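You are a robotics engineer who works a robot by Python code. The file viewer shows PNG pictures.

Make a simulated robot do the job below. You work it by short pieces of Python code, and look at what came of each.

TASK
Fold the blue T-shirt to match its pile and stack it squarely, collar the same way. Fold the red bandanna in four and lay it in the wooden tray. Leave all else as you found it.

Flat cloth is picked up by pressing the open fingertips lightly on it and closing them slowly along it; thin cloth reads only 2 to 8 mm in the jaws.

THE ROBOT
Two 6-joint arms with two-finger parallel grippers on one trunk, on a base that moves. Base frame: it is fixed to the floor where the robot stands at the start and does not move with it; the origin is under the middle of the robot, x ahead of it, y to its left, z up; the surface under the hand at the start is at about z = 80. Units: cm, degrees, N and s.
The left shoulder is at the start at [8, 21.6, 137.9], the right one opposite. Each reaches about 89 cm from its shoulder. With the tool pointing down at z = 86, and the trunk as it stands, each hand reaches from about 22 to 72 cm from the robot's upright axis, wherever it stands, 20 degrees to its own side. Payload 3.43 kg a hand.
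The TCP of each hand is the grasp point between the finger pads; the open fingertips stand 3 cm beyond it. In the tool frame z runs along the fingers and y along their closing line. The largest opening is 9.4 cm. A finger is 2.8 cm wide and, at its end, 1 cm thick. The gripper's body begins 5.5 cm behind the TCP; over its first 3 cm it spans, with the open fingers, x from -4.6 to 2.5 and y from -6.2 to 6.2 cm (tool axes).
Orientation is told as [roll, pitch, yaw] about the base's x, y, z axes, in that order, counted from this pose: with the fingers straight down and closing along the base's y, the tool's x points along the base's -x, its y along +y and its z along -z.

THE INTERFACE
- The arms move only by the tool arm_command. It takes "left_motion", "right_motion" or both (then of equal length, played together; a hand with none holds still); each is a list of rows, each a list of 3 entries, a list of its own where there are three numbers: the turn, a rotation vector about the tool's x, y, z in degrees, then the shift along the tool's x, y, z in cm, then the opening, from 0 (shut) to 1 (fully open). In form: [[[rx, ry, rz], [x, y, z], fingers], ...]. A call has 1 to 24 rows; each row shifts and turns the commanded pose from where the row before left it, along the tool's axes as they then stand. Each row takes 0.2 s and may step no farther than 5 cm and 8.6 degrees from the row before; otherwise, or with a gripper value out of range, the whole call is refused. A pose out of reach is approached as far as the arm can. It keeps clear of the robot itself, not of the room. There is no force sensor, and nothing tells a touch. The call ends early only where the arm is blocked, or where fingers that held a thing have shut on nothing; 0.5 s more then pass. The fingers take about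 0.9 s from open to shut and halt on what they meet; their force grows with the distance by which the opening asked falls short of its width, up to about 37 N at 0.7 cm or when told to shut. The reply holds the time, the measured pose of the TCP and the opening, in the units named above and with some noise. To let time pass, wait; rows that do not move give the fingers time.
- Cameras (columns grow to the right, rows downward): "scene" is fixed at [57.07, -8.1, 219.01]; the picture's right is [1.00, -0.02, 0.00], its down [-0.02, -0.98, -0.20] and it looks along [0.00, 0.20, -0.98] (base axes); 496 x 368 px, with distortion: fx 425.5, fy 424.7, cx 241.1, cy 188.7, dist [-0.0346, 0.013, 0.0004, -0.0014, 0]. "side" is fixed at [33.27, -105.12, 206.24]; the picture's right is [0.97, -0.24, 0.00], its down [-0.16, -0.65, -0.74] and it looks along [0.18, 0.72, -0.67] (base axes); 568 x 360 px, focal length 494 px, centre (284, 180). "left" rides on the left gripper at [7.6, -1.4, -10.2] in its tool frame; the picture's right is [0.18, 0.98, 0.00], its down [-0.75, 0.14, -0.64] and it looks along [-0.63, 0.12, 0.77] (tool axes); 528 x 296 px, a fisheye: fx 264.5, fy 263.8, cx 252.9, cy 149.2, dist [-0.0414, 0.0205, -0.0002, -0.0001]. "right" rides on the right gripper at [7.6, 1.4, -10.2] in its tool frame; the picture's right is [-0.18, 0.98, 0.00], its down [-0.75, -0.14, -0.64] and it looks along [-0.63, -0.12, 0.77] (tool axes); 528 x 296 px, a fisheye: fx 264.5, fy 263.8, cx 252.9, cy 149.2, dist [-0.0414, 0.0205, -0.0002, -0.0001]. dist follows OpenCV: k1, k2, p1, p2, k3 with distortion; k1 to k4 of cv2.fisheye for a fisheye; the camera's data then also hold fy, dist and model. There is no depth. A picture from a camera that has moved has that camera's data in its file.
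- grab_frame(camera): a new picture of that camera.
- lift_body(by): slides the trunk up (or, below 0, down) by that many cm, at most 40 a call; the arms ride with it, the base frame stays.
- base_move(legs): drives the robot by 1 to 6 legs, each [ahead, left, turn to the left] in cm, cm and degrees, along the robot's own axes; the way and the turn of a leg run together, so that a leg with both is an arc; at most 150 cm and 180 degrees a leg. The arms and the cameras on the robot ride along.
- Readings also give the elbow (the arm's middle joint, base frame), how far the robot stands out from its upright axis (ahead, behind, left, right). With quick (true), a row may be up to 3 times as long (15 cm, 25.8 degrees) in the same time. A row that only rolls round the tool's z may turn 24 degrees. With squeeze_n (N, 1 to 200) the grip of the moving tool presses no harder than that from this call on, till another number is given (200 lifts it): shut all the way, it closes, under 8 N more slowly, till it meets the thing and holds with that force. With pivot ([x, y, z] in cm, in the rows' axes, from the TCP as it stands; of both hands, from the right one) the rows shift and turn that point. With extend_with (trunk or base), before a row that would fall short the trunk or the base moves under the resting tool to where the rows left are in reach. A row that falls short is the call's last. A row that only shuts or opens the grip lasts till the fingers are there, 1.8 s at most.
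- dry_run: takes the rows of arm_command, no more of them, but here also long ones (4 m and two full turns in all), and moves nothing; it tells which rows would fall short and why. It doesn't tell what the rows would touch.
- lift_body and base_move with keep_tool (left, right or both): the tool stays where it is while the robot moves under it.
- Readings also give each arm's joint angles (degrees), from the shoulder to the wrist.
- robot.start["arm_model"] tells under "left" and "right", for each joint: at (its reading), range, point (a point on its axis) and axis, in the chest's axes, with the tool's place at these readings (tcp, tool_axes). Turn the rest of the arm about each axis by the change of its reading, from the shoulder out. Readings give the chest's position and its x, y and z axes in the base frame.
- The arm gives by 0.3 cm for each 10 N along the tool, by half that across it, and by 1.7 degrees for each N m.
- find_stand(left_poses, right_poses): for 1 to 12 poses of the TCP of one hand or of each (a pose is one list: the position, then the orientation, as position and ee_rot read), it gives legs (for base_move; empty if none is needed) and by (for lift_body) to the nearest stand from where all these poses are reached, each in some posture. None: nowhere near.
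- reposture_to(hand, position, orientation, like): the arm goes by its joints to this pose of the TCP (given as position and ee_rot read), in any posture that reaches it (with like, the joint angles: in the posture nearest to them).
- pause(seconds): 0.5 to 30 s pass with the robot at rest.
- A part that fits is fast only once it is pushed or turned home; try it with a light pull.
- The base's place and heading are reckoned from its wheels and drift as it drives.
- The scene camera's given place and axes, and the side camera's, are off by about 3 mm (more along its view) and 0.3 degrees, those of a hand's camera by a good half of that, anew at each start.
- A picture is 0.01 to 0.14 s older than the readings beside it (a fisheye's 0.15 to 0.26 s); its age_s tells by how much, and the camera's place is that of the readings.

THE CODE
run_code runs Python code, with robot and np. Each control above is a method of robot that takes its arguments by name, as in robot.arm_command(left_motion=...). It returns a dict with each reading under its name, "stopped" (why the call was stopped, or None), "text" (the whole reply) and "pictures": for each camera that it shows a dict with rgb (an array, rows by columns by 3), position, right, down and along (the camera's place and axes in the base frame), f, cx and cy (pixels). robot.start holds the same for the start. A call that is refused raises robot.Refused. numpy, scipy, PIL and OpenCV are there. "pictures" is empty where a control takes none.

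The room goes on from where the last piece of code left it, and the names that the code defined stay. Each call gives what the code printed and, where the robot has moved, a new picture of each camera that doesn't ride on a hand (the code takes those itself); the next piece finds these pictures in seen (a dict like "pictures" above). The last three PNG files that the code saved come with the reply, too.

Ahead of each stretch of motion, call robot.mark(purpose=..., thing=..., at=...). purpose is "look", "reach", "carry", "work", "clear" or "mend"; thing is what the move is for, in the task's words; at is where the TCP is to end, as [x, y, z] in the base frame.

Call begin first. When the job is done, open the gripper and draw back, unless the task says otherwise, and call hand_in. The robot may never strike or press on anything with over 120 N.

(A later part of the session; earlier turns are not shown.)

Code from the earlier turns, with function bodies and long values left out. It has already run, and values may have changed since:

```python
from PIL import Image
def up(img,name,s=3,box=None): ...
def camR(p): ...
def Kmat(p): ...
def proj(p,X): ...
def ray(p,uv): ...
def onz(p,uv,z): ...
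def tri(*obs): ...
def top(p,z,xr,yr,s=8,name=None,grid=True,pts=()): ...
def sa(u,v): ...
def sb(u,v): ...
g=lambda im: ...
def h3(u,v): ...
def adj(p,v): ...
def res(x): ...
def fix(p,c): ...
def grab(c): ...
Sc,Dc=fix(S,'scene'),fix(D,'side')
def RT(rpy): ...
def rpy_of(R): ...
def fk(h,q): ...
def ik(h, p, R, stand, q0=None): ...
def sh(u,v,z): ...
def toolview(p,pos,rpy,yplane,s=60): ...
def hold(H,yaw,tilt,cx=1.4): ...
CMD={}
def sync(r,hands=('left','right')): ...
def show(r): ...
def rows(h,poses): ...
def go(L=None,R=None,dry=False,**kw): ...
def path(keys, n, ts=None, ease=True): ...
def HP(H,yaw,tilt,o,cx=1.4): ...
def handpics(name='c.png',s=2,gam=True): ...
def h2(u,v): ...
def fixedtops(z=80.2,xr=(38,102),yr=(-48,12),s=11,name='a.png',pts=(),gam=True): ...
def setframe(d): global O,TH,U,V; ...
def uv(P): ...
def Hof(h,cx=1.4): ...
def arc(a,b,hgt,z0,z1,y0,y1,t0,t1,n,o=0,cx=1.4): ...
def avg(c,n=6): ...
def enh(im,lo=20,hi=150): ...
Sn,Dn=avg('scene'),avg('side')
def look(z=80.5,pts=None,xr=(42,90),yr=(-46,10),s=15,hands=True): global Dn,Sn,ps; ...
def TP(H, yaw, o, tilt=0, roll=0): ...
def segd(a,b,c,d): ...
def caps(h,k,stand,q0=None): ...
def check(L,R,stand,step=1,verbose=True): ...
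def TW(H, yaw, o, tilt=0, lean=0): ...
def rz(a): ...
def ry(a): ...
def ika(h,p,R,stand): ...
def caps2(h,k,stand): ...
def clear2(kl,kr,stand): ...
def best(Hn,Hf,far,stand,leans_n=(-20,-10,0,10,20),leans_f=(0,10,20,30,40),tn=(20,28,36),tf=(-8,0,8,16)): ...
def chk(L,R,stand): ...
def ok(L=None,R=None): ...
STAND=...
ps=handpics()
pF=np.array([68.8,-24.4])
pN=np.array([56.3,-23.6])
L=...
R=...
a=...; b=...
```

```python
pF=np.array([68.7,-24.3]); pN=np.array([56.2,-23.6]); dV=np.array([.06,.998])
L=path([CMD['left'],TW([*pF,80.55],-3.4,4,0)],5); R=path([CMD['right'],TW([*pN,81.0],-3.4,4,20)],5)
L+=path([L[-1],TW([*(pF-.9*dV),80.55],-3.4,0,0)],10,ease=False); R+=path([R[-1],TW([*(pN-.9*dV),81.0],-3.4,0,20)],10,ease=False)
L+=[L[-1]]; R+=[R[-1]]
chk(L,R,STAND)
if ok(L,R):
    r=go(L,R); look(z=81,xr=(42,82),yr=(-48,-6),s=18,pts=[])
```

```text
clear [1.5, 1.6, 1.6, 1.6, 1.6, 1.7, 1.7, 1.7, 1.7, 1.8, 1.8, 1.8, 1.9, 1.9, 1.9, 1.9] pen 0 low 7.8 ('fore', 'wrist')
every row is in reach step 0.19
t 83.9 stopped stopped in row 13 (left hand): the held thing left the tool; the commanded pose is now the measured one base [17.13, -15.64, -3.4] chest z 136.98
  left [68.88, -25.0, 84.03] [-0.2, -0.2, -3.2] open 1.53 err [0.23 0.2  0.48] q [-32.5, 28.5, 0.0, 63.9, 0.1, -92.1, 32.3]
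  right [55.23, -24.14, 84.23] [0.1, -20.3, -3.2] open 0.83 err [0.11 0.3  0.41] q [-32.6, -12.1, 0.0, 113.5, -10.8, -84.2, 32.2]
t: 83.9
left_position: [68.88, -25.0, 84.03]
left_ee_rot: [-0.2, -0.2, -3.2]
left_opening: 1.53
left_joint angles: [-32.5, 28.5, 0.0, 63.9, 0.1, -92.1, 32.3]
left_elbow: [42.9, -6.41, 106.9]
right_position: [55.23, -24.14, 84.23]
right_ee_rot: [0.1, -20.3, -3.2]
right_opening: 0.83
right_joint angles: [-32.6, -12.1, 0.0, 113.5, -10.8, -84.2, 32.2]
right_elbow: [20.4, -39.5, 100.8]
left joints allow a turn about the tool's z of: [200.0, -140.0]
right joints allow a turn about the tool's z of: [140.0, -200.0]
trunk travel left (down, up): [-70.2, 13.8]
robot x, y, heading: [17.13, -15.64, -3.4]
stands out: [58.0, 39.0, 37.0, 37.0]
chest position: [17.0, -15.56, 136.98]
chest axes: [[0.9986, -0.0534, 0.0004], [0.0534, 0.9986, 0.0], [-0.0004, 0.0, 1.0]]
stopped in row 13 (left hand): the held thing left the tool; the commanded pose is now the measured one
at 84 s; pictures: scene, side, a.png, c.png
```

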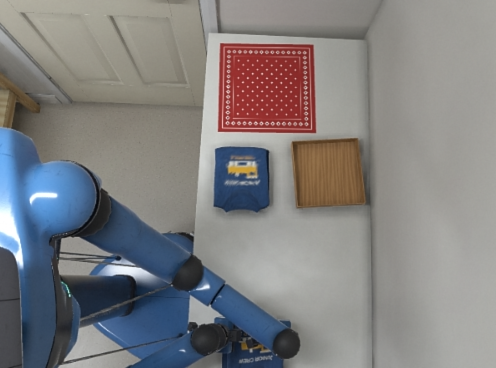

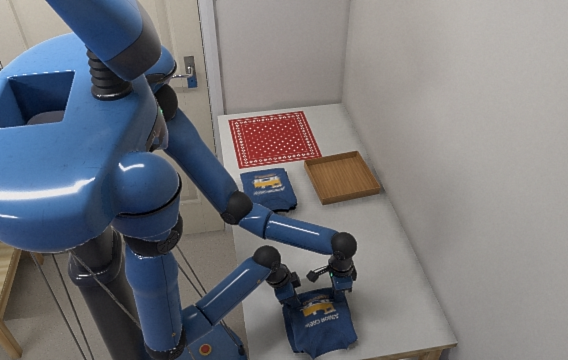

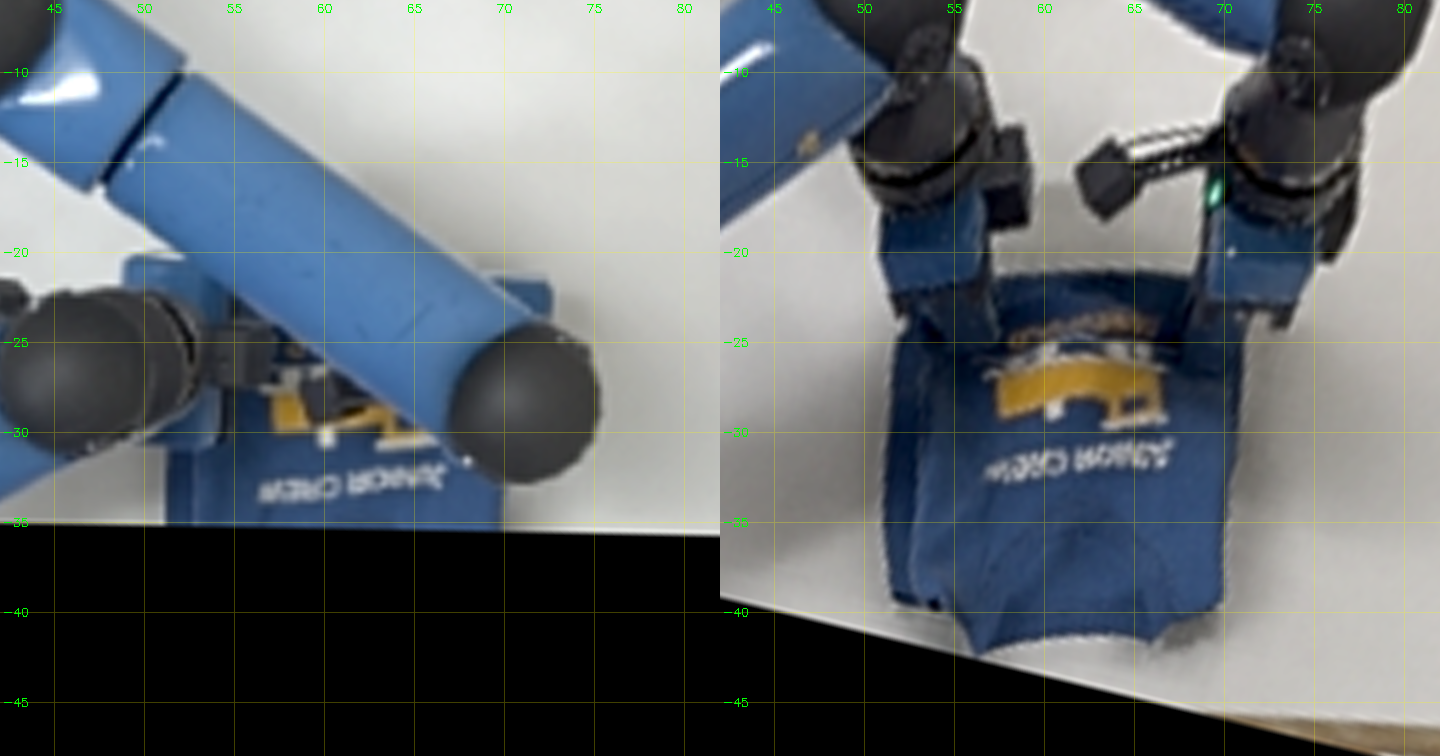

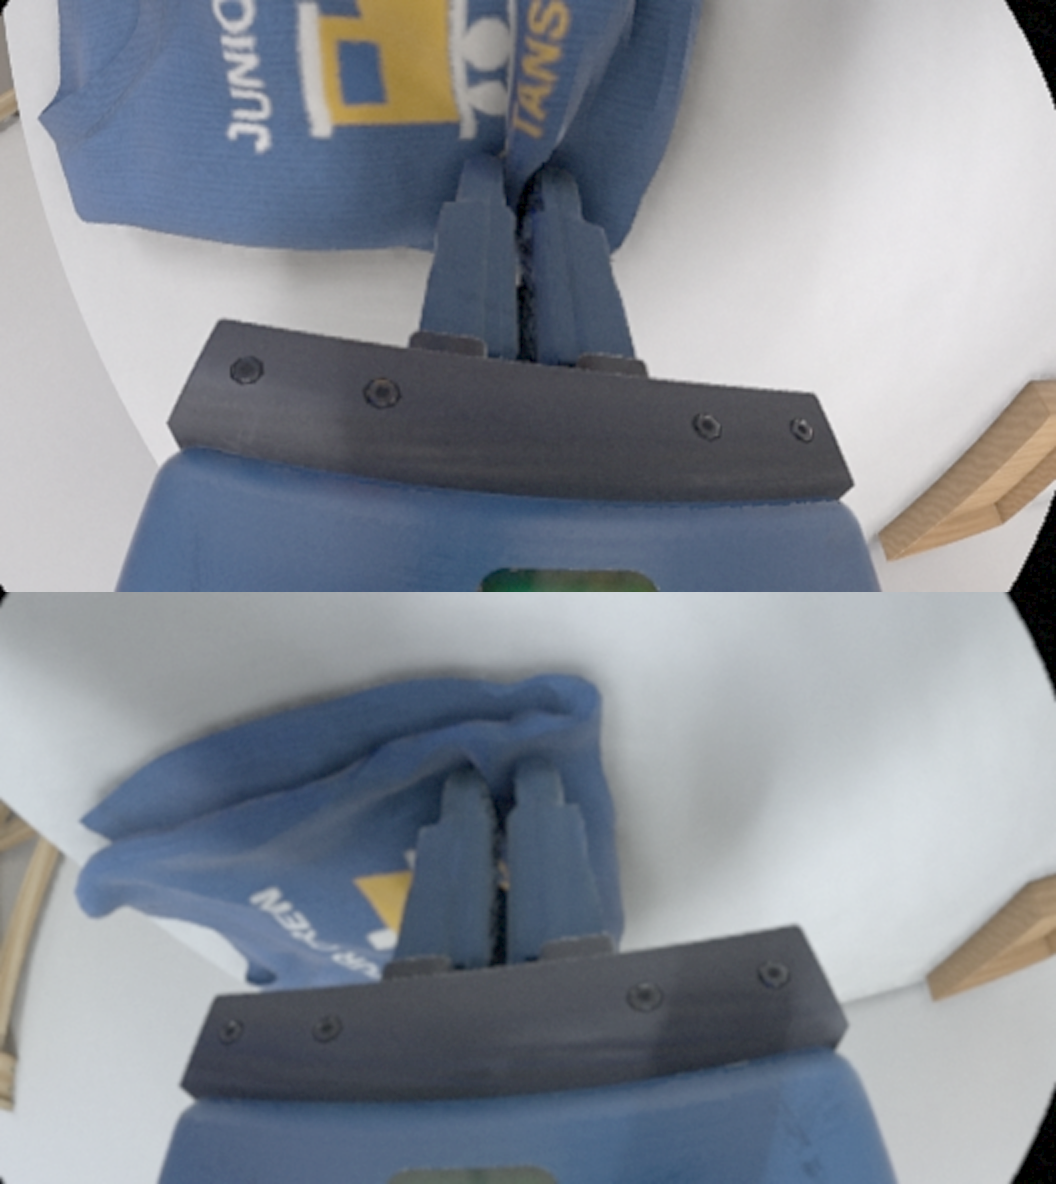

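```python
dn=np.array([0,0,-.25])
L=[(CMD['left'][0]+dn,CMD['left'][1],o) for o in(.4,0,0,0)]; R=[(CMD['right'][0]+dn,CMD['right'][1],o) for o in(.4,0,0,0)]
r=go(L,R); ps=handpics()
```

```text
t 89.9 stopped None base [17.13, -15.63, -3.3] chest z 136.99
  left [68.86, -25.04, 83.93] [-0.2, -0.3, -3.2] open 0.69 err [-0.02 -0.04  0.15] q [-32.5, 28.6, 0.0, 63.5, 0.0, -91.7, 32.4]
  right [55.22, -24.1, 84.13] [0.2, -20.6, -3.2] open 0.41 err [-0.01  0.04  0.15] q [-32.6, -12.2, 0.0, 113.3, -10.8, -83.7, 32.2]
at 90 s; pictures: scene, side, c.png
```

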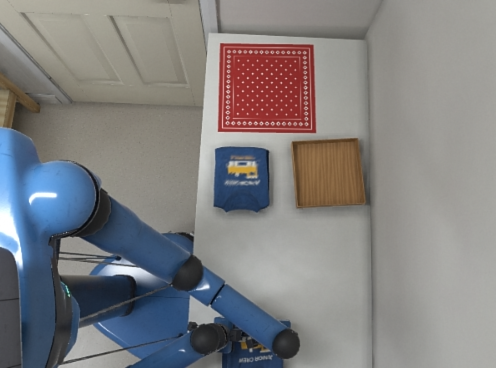

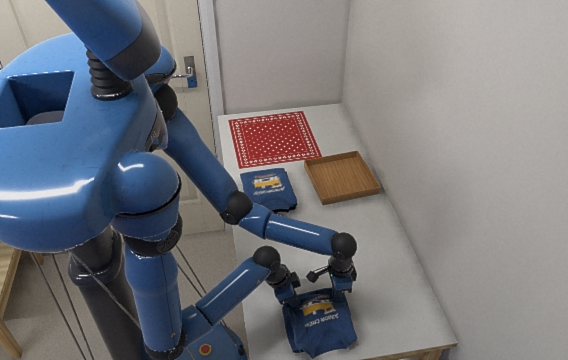

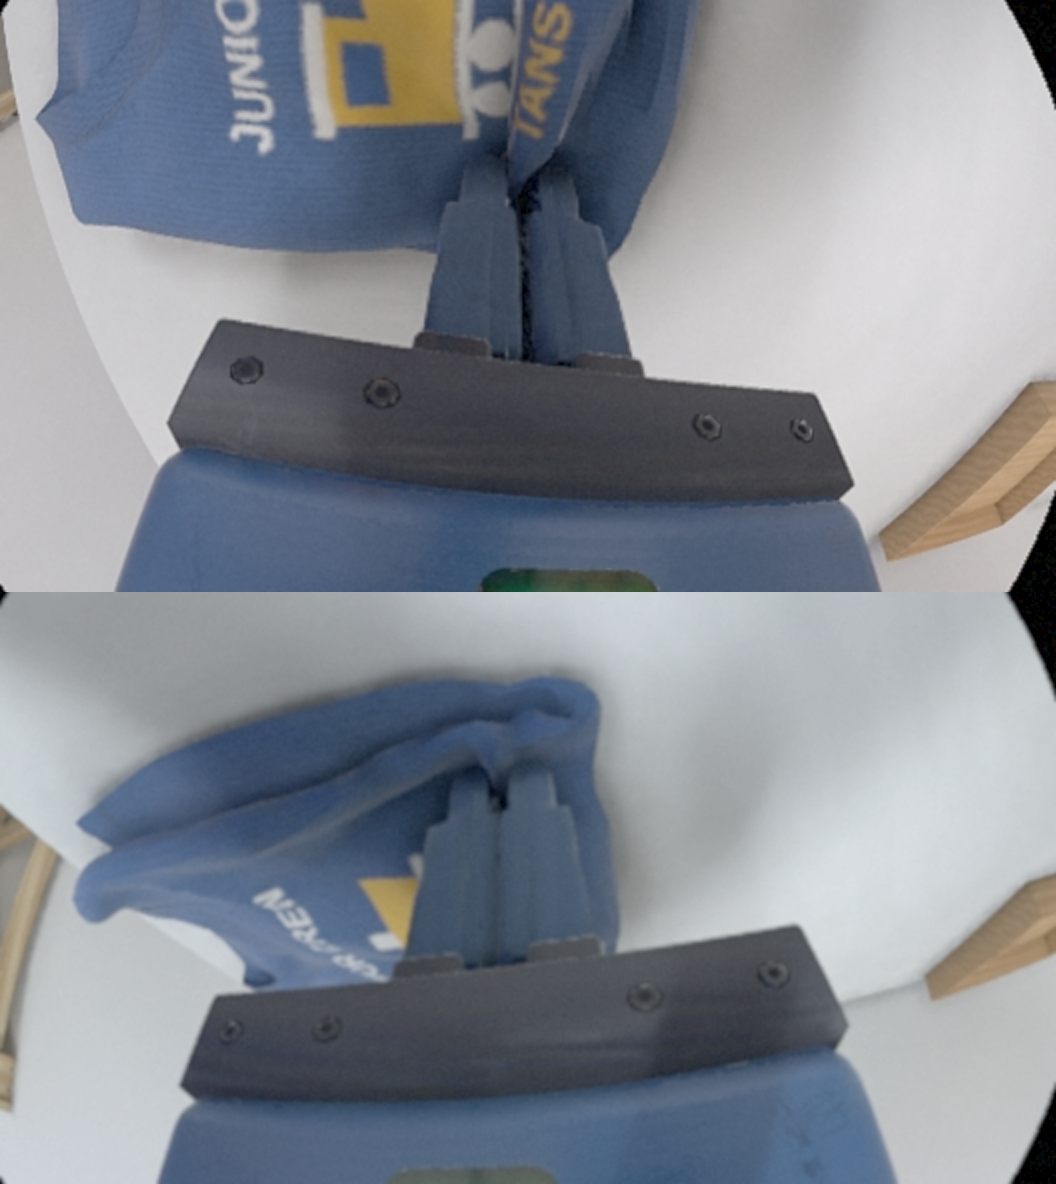

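```python
L=path([CMD['left'],TW([68.85,-24.0,80.8],-3.4,4.2,0)],7,ease=False); R=path([CMD['right'],TW([56.3,-23.3,81.25],-3.4,4.2,20)],7,ease=False)
L+=path([L[-1],TW([68.85,-23.9,82.8],-3.4,4.4,0,-2),TW([68.9,-22.9,83.4],-3.4,5,0,-7)],6,ts=[0,.5,1]); R+=path([R[-1],TW([56.3,-23.2,83.0],-3.4,4.4,20,-2),TW([56.2,-22.1,83.6],-3.4,5,20,-7)],6,ts=[0,.5,1])
chk(L,R,STAND)
if ok(L,R):
    robot.mark(purpose='mend',thing='folded blue T-shirt: grip the fold anew through all layers',at=[68.9,-22.9,83.5])
    r=go(L,R); look(z=81,xr=(42,82),yr=(-48,-6),s=18,pts=[])
    a=top(ps['right'],81,(50,74),(-34,-14),28); b=top(ps['left'],81,(54,78),(-34,-14),28); Image.fromarray(g(np.hstack([a,b]))).save('b.png')
```

```text
clear [1.9, 1.8, 1.8, 1.7, 1.6, 1.6, 1.5, 1.5, 1.4, 1.4, 1.1, 0.9, 0.7] pen 0 low 8.1 ('fore', 'fore')
every row is in reach step 0.24
t 93.3 stopped None base [17.13, -15.64, -3.4] chest z 136.99
  left [68.95, -22.59, 86.27] [-6.8, -0.2, -3.3] open 5.12 err [ 0.05 -0.06 -0.11] q [-27.9, 23.8, 0.0, 75.2, 6.0, -95.6, 28.4]
  right [55.23, -21.74, 86.23] [-7.4, -20.0, -0.8] open 4.83 err [ 0.05 -0.04 -0.16] q [-40.2, -7.3, 0.0, 112.6, -18.1, -93.6, 36.2]
at 93 s; pictures: scene, side, a.png, c.png, b.png
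```

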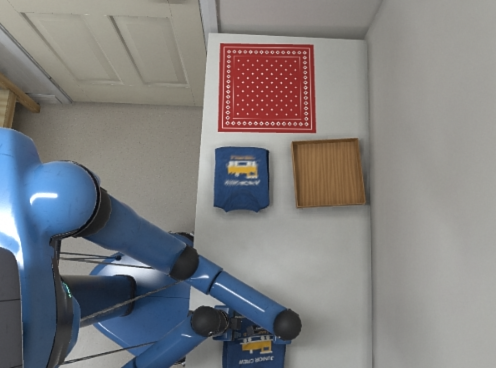

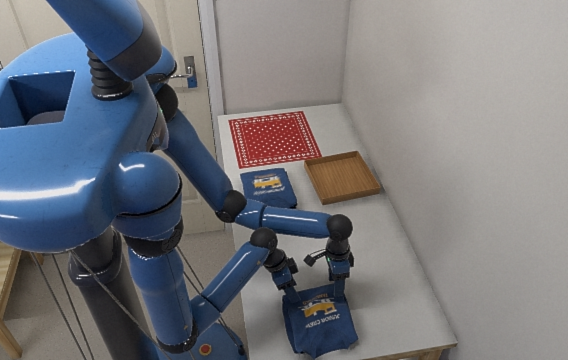

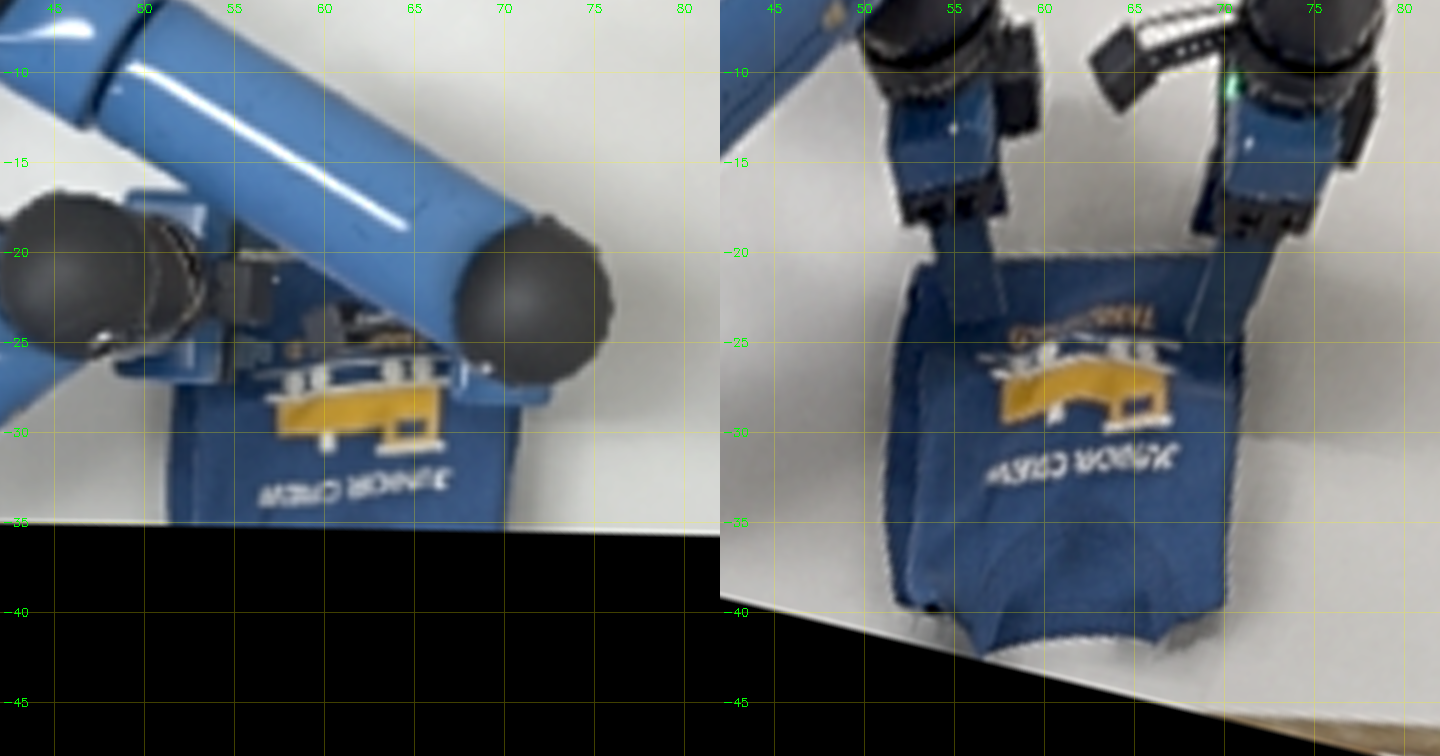

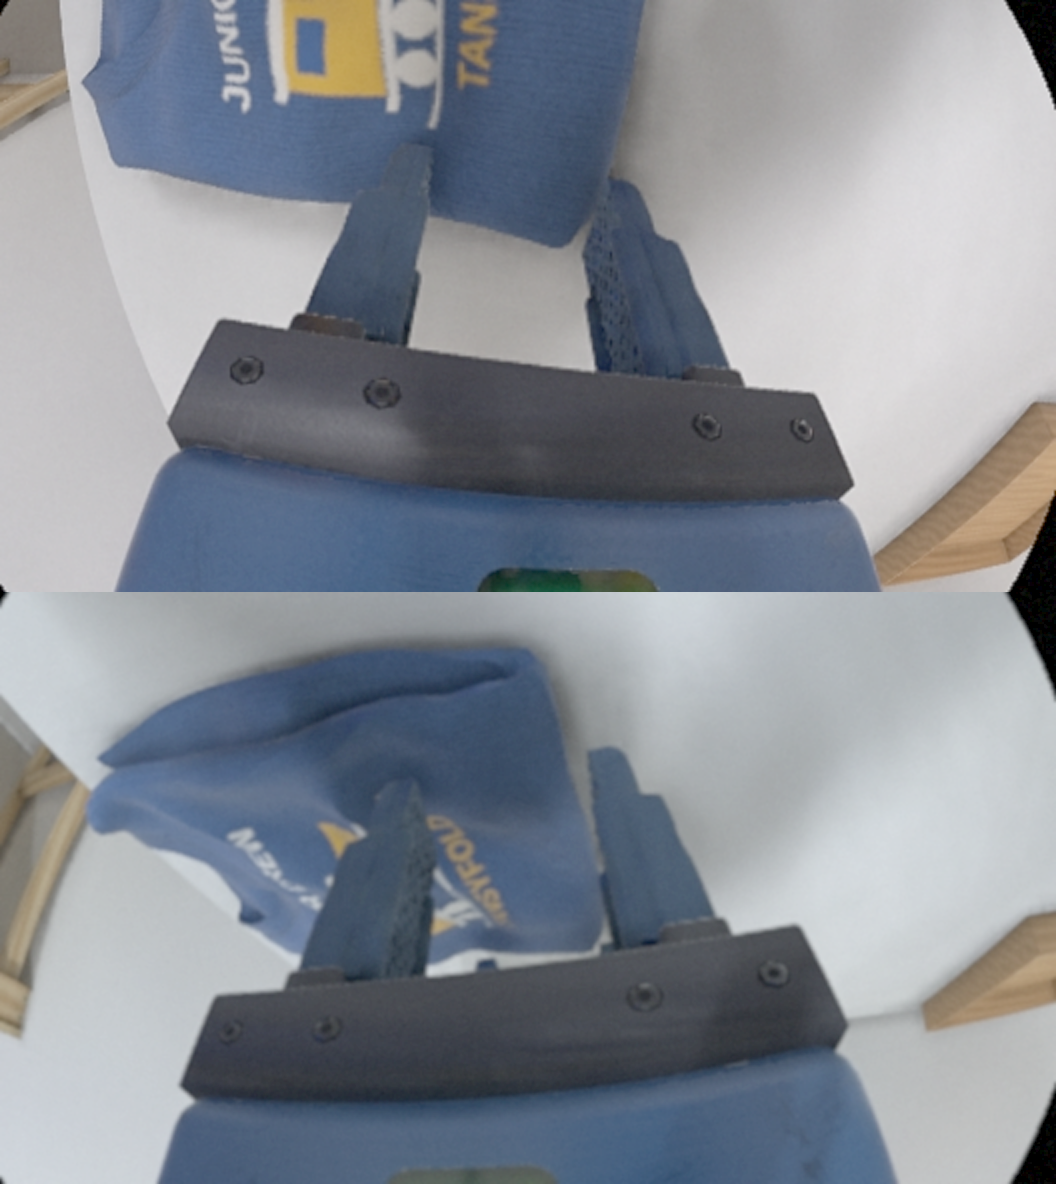

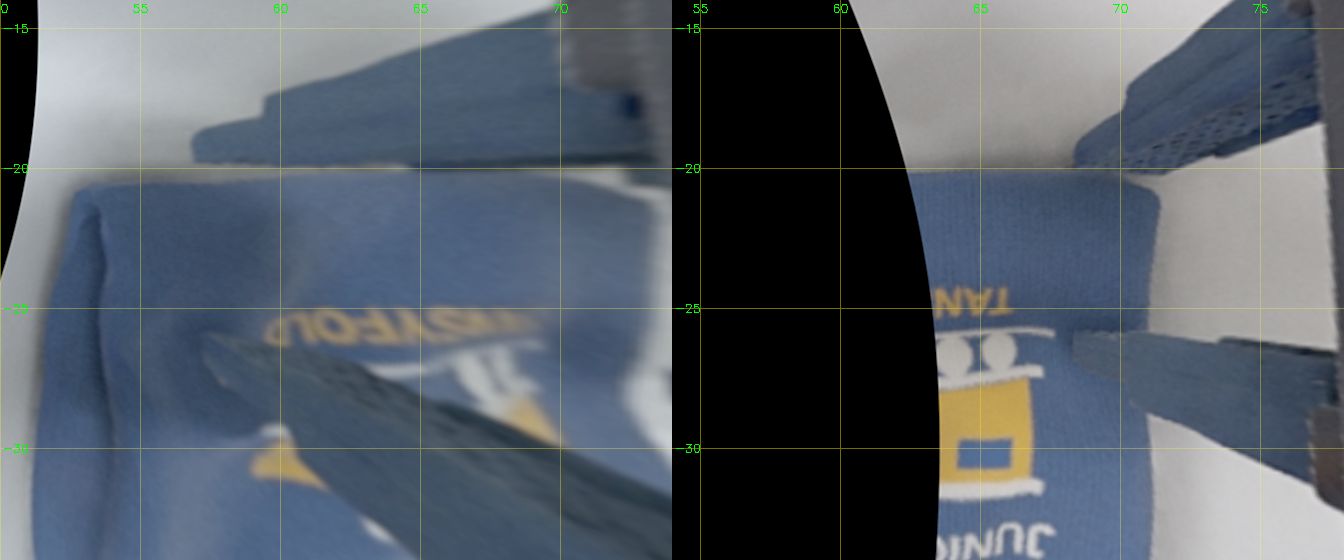

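```python
pF=np.array([68.6,-21.6]); pN=np.array([56.0,-22.0])
L=path([CMD['left'],TW([*pF,82.6],-1,4.3,0,-9),TW([*pF,80.45],-1,4.2,0,-10)],6,ts=[0,.45,1]); R=path([CMD['right'],TW([*pN,83.0],-2,4.3,20,-8),TW([*pN,80.88],-3,4.2,20,-9)],6,ts=[0,.45,1])
L+=path([L[-1],TW([*(pF-[0,.7]),80.6],-1,1.9,0,-10)],6,ease=False); R+=path([R[-1],TW([*(pN-[0,.7]),81.0],-3,1.9,20,-9)],6,ease=False)
L+=[(L[-1][0],L[-1][1],0)]; R+=[(R[-1][0],R[-1][1],0)]
chk(L,R,STAND)
if ok(L,R):
    r=go(L,R); look(z=81,xr=(42,82),yr=(-48,-6),s=18,pts=[])
```

```text
clear [1.0, 1.4, 1.5, 1.4, 1.3, 1.2, 1.2, 1.3, 1.3, 1.3, 1.4, 1.4, 1.4] pen 0 low 7.0 ('fore', 'fore')
every row is in reach step 0.15
t 97.0 stopped None base [17.13, -15.64, -3.4] chest z 136.99
  left [68.67, -21.86, 83.84] [-10.3, -0.5, -1.0] open 0.76 err [ 0.07 -0.08  0.29] q [-26.2, 21.5, 0.0, 73.9, 8.9, -90.2, 28.7]
  right [54.95, -22.17, 83.91] [-9.7, -20.4, 0.1] open 0.73 err [-0.03  0.04  0.13] q [-40.9, -7.9, 0.0, 108.6, -20.0, -90.3, 37.5]
at 97 s; pictures: scene, side, a.png, c.png
```

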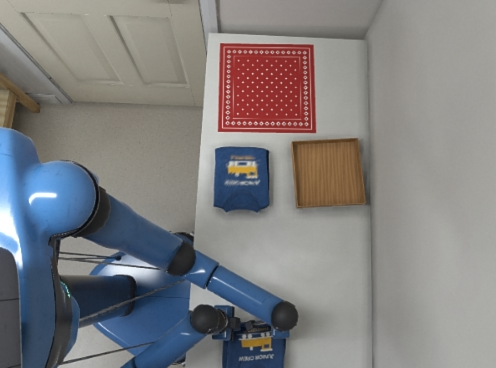

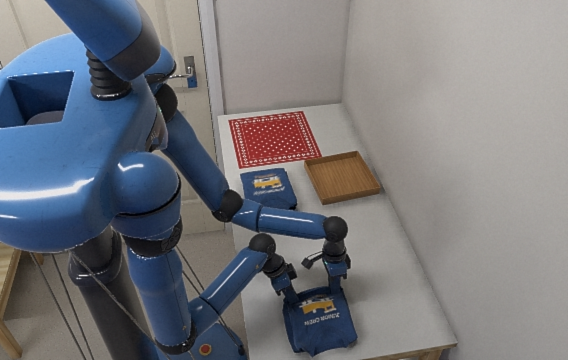

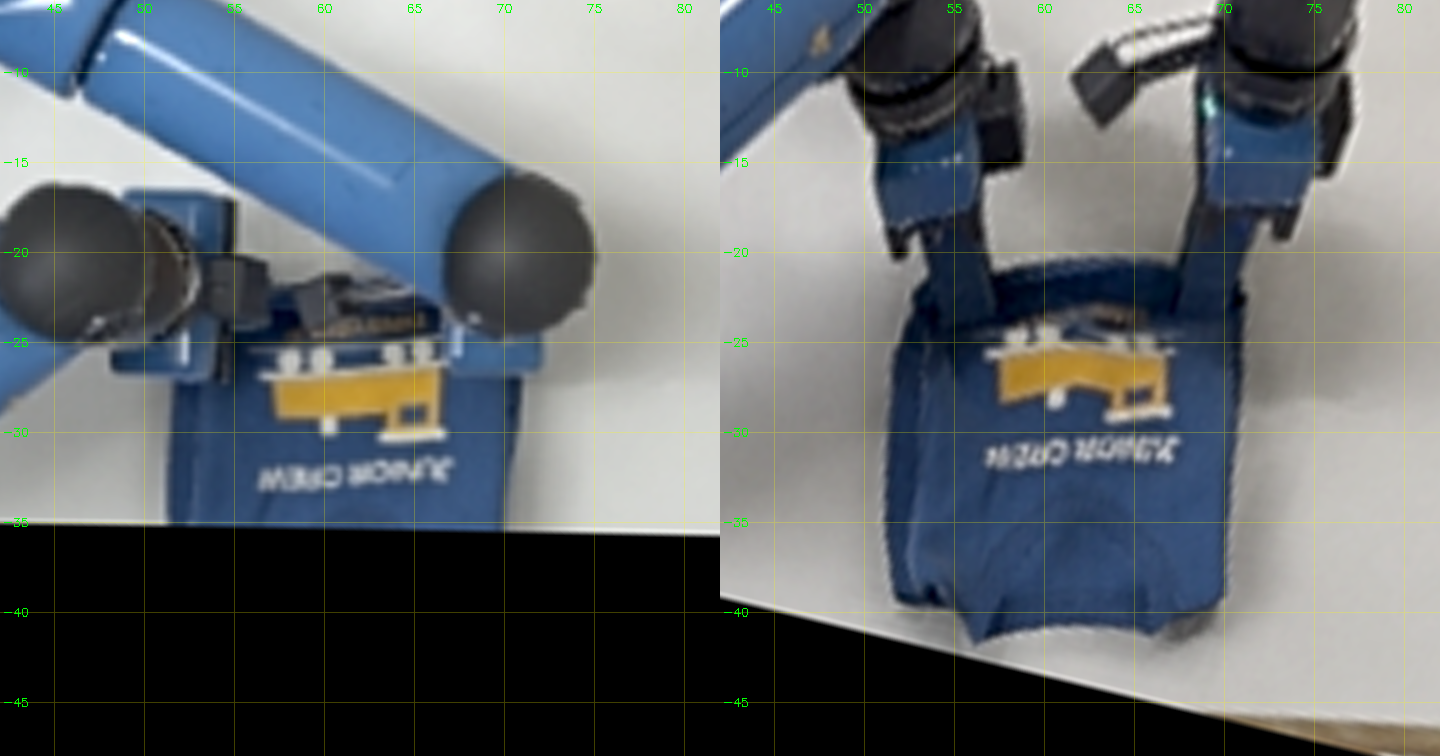

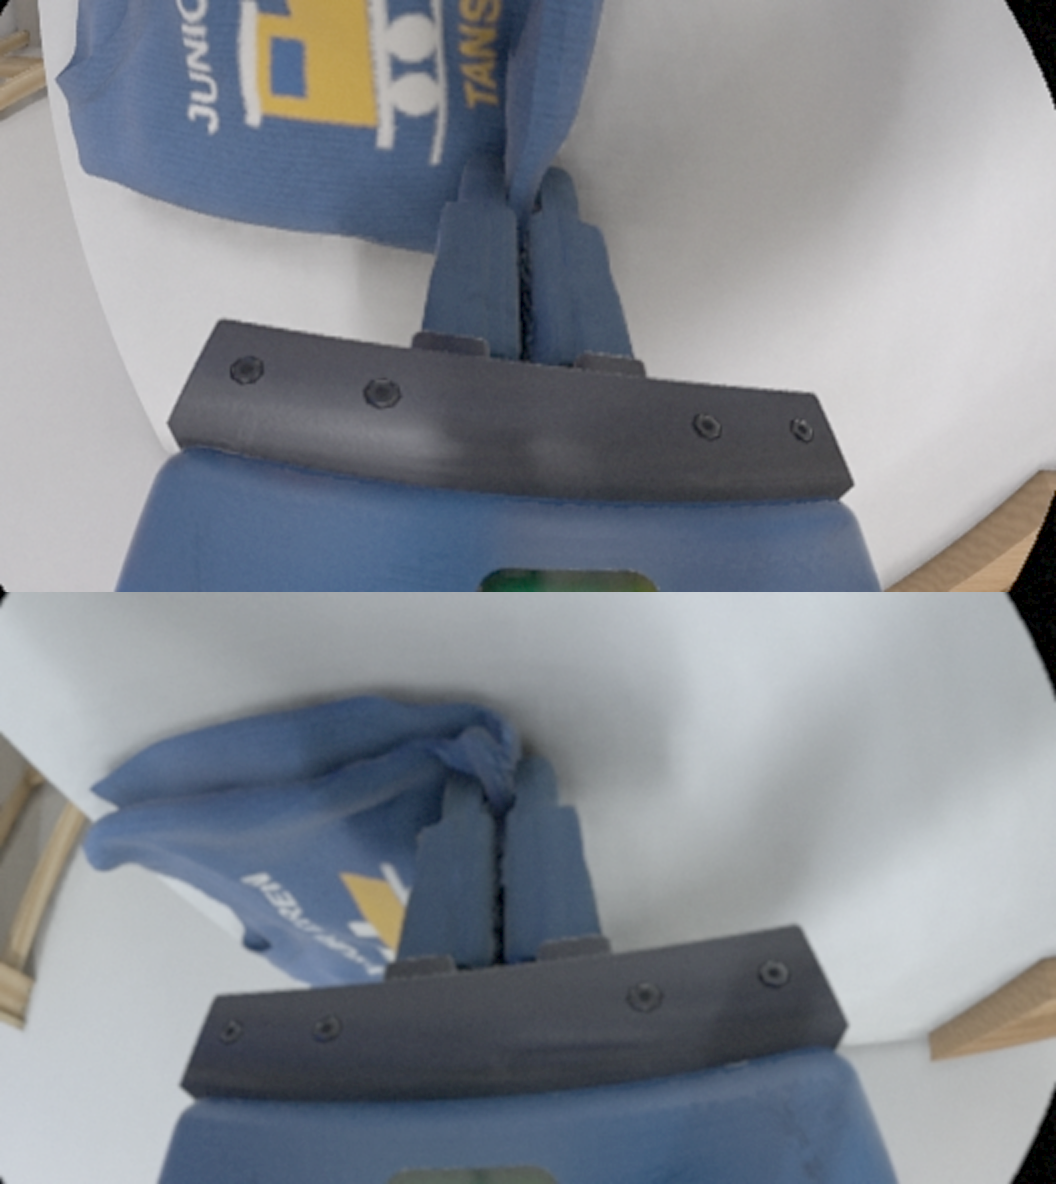

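```python
def ony(p,uv,y):
    d=ray(p,uv); o=np.array(p['position']); return o+d*(y-o[1])/d[1]
print('handle',[ony(Dc,h3(*a),y).round(1) for a in[(488,236),(565,228)] for y in(78,83)])
L=path([CMD['left'],TW([68.2,-24,84],-1,0,0,-14),TW([67,-30,91],-1,0,0,-24),TW([66.1,-35.8,96.5],-1,0,0,-30)],14,ts=[0,.22,.62,1])
R=path([CMD['right'],TW([55.6,-24.3,84.4],-2,0,20,-10),TW([54.4,-30.2,91.4],-1,0,22,-12),TW([53.5,-35.8,96.9],-1,0,22,-14)],14,ts=[0,.22,.62,1])
chk(L,R,STAND)
S2=(16,40,-3.1,137)
for yy,z,lf,ln in[(19.8,96.5,-30,-14),(27,90.5,-33,-16),(33,84.3,-38,-18)]:
    c=clear2(TW([65,yy,z],-1,0,0,lf),TW([52.4,yy,z+.4],-1,0,18,ln),S2); print(yy,round(c[0],1),round(c[1],1),c[3],[round(c[i][k]) for i in(4,5) for k in('q1','q6','D')],c[4]['W'].round())
if ok(L,R):
    robot.mark(purpose='carry',thing='folded blue T-shirt: onto its pile',at=[65,35,86.5])
    r=go(L,R); look(z=81,xr=(42,82),yr=(-48,-6),s=18,pts=[]); up(Dn['rgb'],'b.png',6,(240,200,400,360))
```

```text
handle [array([ 26.5,  78. , 102.2]), array([26.3, 83. , 99.3]), array([ 36.8,  78. , 102. ]), array([36.9, 83. , 99.1])]
clear [1.6, 2.0, 2.2, 2.2, 2.3, 2.4, 2.5, 2.5, 2.5, 2.5, 2.5, 2.5, 2.5, 2.5] pen 0 low 7.7 ('fore', 'fore')
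19.8 1.7 3.6 ('cam', 'body') [-33, 96, 54, -21, 116, 30] [ 65.  32. 117.]
27 1.7 0 ('cam', 'body') [-25, 92, 53, -37, 110, 37] [ 65.  40. 110.]
33 1.7 0 ('cam', 'body') [-16, 85, 54, -48, 104, 44] [ 65.  47. 103.]
every row is in reach step 0.45
t 100.3 stopped None base [17.13, -15.63, -3.3] chest z 136.99
  left [66.14, -34.31, 98.93] [-29.9, -0.3, -0.8] open 0.74 err [ 0.04 -0.01 -0.17] q [-33.5, 26.6, 0.0, 89.1, 23.9, -96.4, 42.4]
  right [52.41, -35.22, 99.47] [-14.9, -21.5, 4.6] open 0.7 err [ 0.03 -0.11 -0.12] q [-21.6, -13.9, 0.0, 142.6, -20.9, -110.0, 6.3]
at 101 s; pictures: scene, side, a.png, c.png, b.png
```

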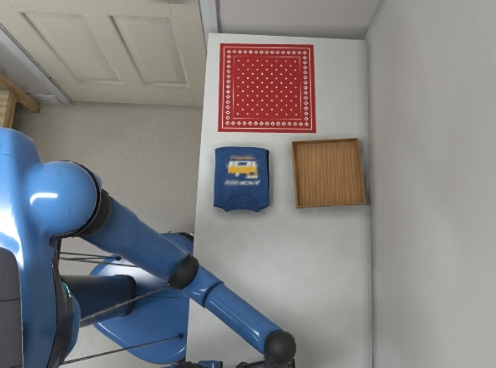

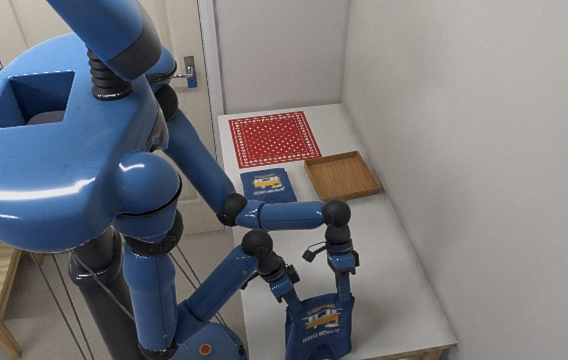

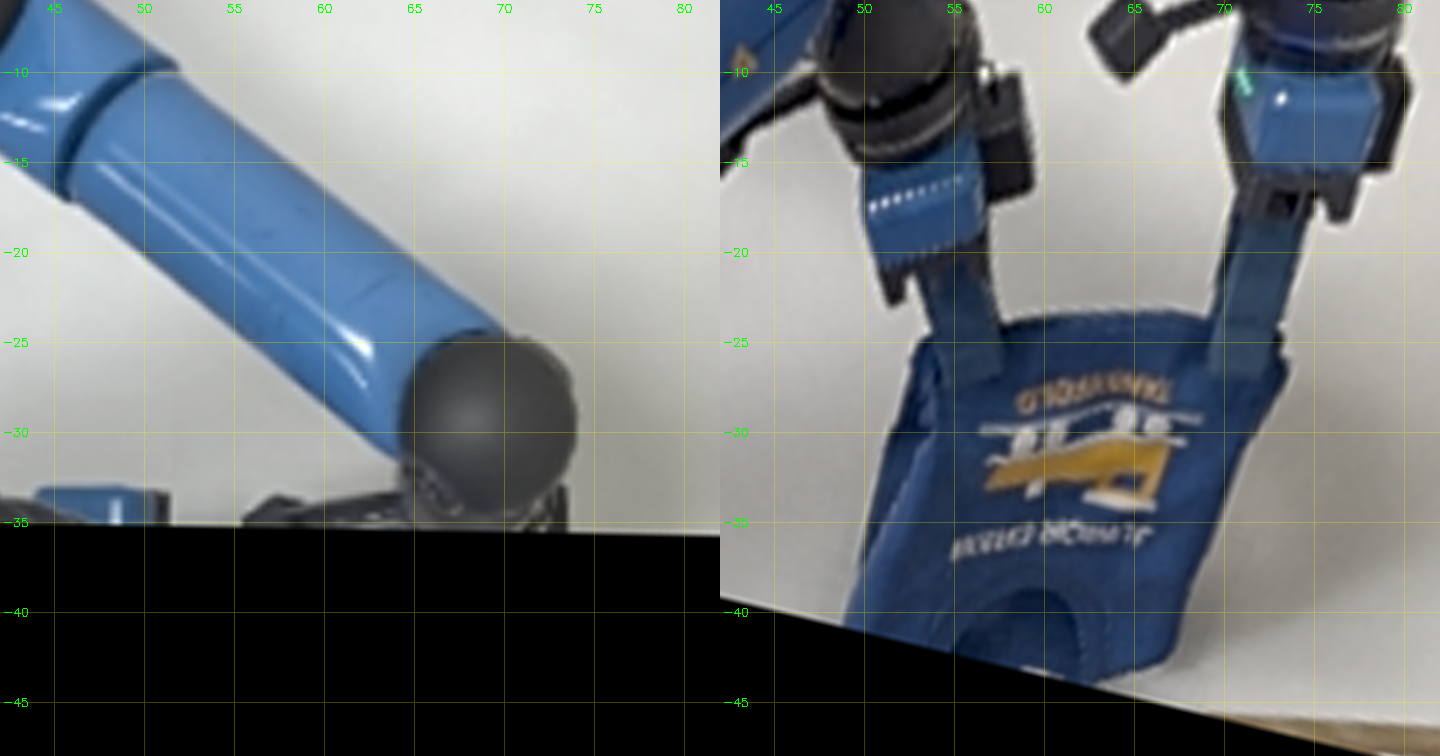

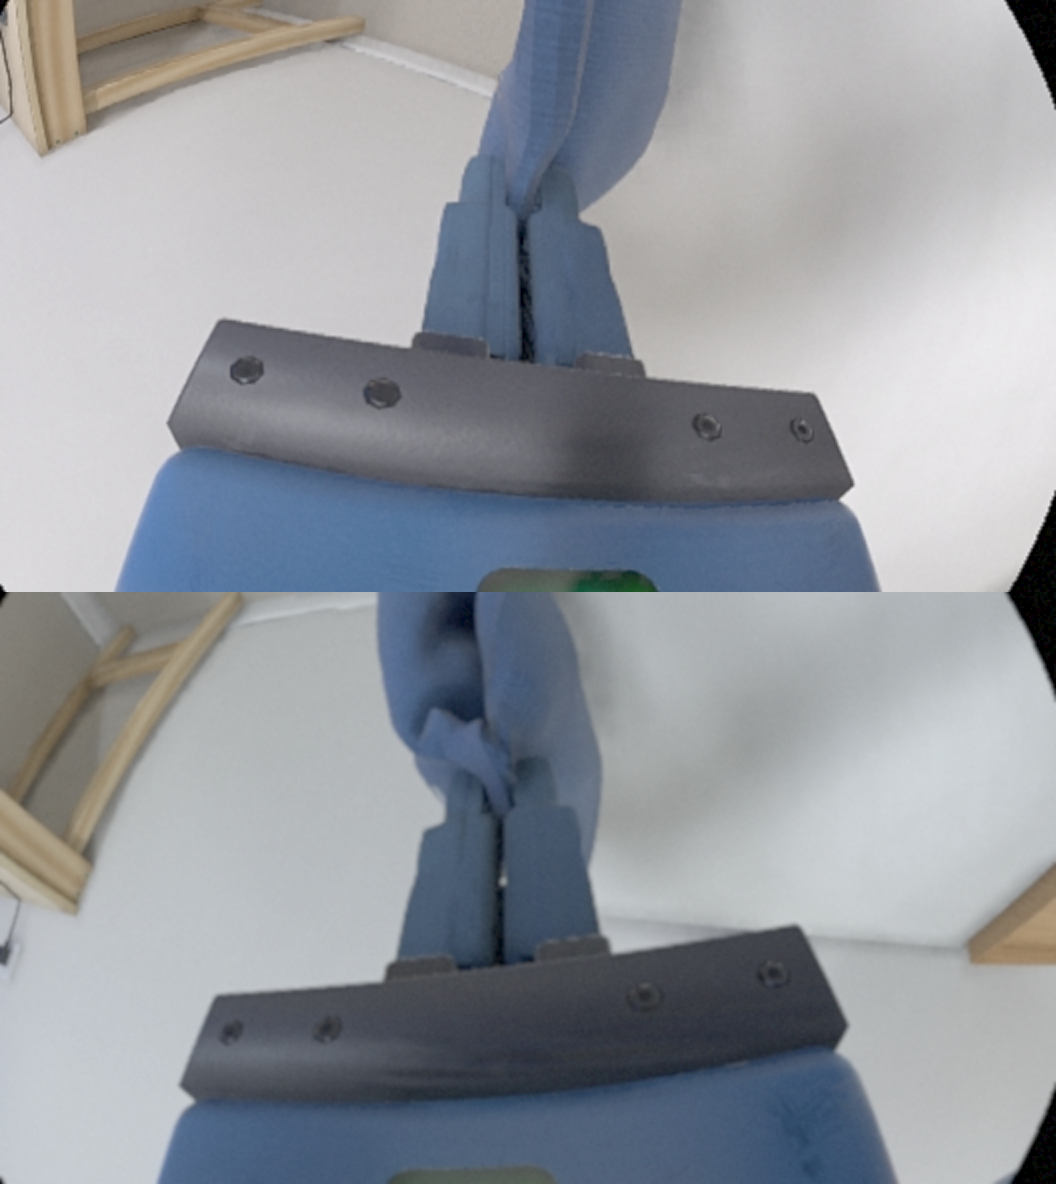

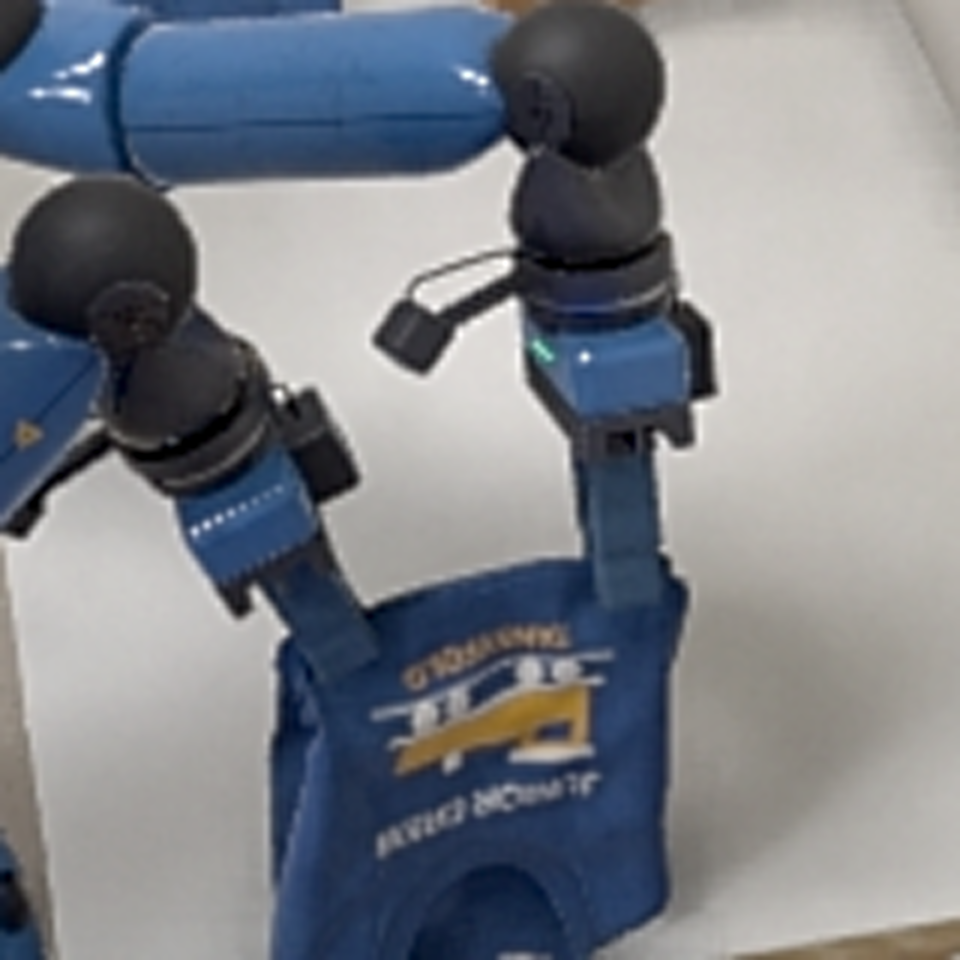

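```python
r=robot.base_move(legs=[[-4.2,55.35,0]]); sync(r); show(r)
b=r['robot x, y, heading']; ca=np.array(r['chest axes']); STAND=(r['chest position'][0],r['chest position'][1],np.degrees(np.arctan2(ca[0][1],ca[0][0])),r['chest position'][2]); print(STAND)
PILE=[(48.9,15),(49.4,34.5),(67,15),(67.3,33.5),(52.9,12.9),(63,12.75),(58,35.2)]
look(z=82,xr=(40,80),yr=(0,42),s=18,pts=PILE); up(Dn['rgb'],'b.png',7,(210,100,350,240))
```

```text
t 104.8 stopped None base [15.87, 40.94, -3.0] chest z 136.99
  left [65.04, 22.49, 98.94] [-30.0, -0.3, -0.7] open 0.74 err [0. 0. 0.] q [-33.5, 26.7, 0.0, 89.0, 23.9, -96.3, 42.4]
  right [51.3, 21.62, 99.47] [-15.0, -21.5, 4.8] open 0.69 err [0. 0. 0.] q [-21.6, -13.9, 0.0, 142.6, -21.0, -110.0, 6.3]
(15.9, 41.2, np.float64(-2.929071113433511), 136.99)
at 105 s; pictures: scene, side, a.png, c.png, b.png
```

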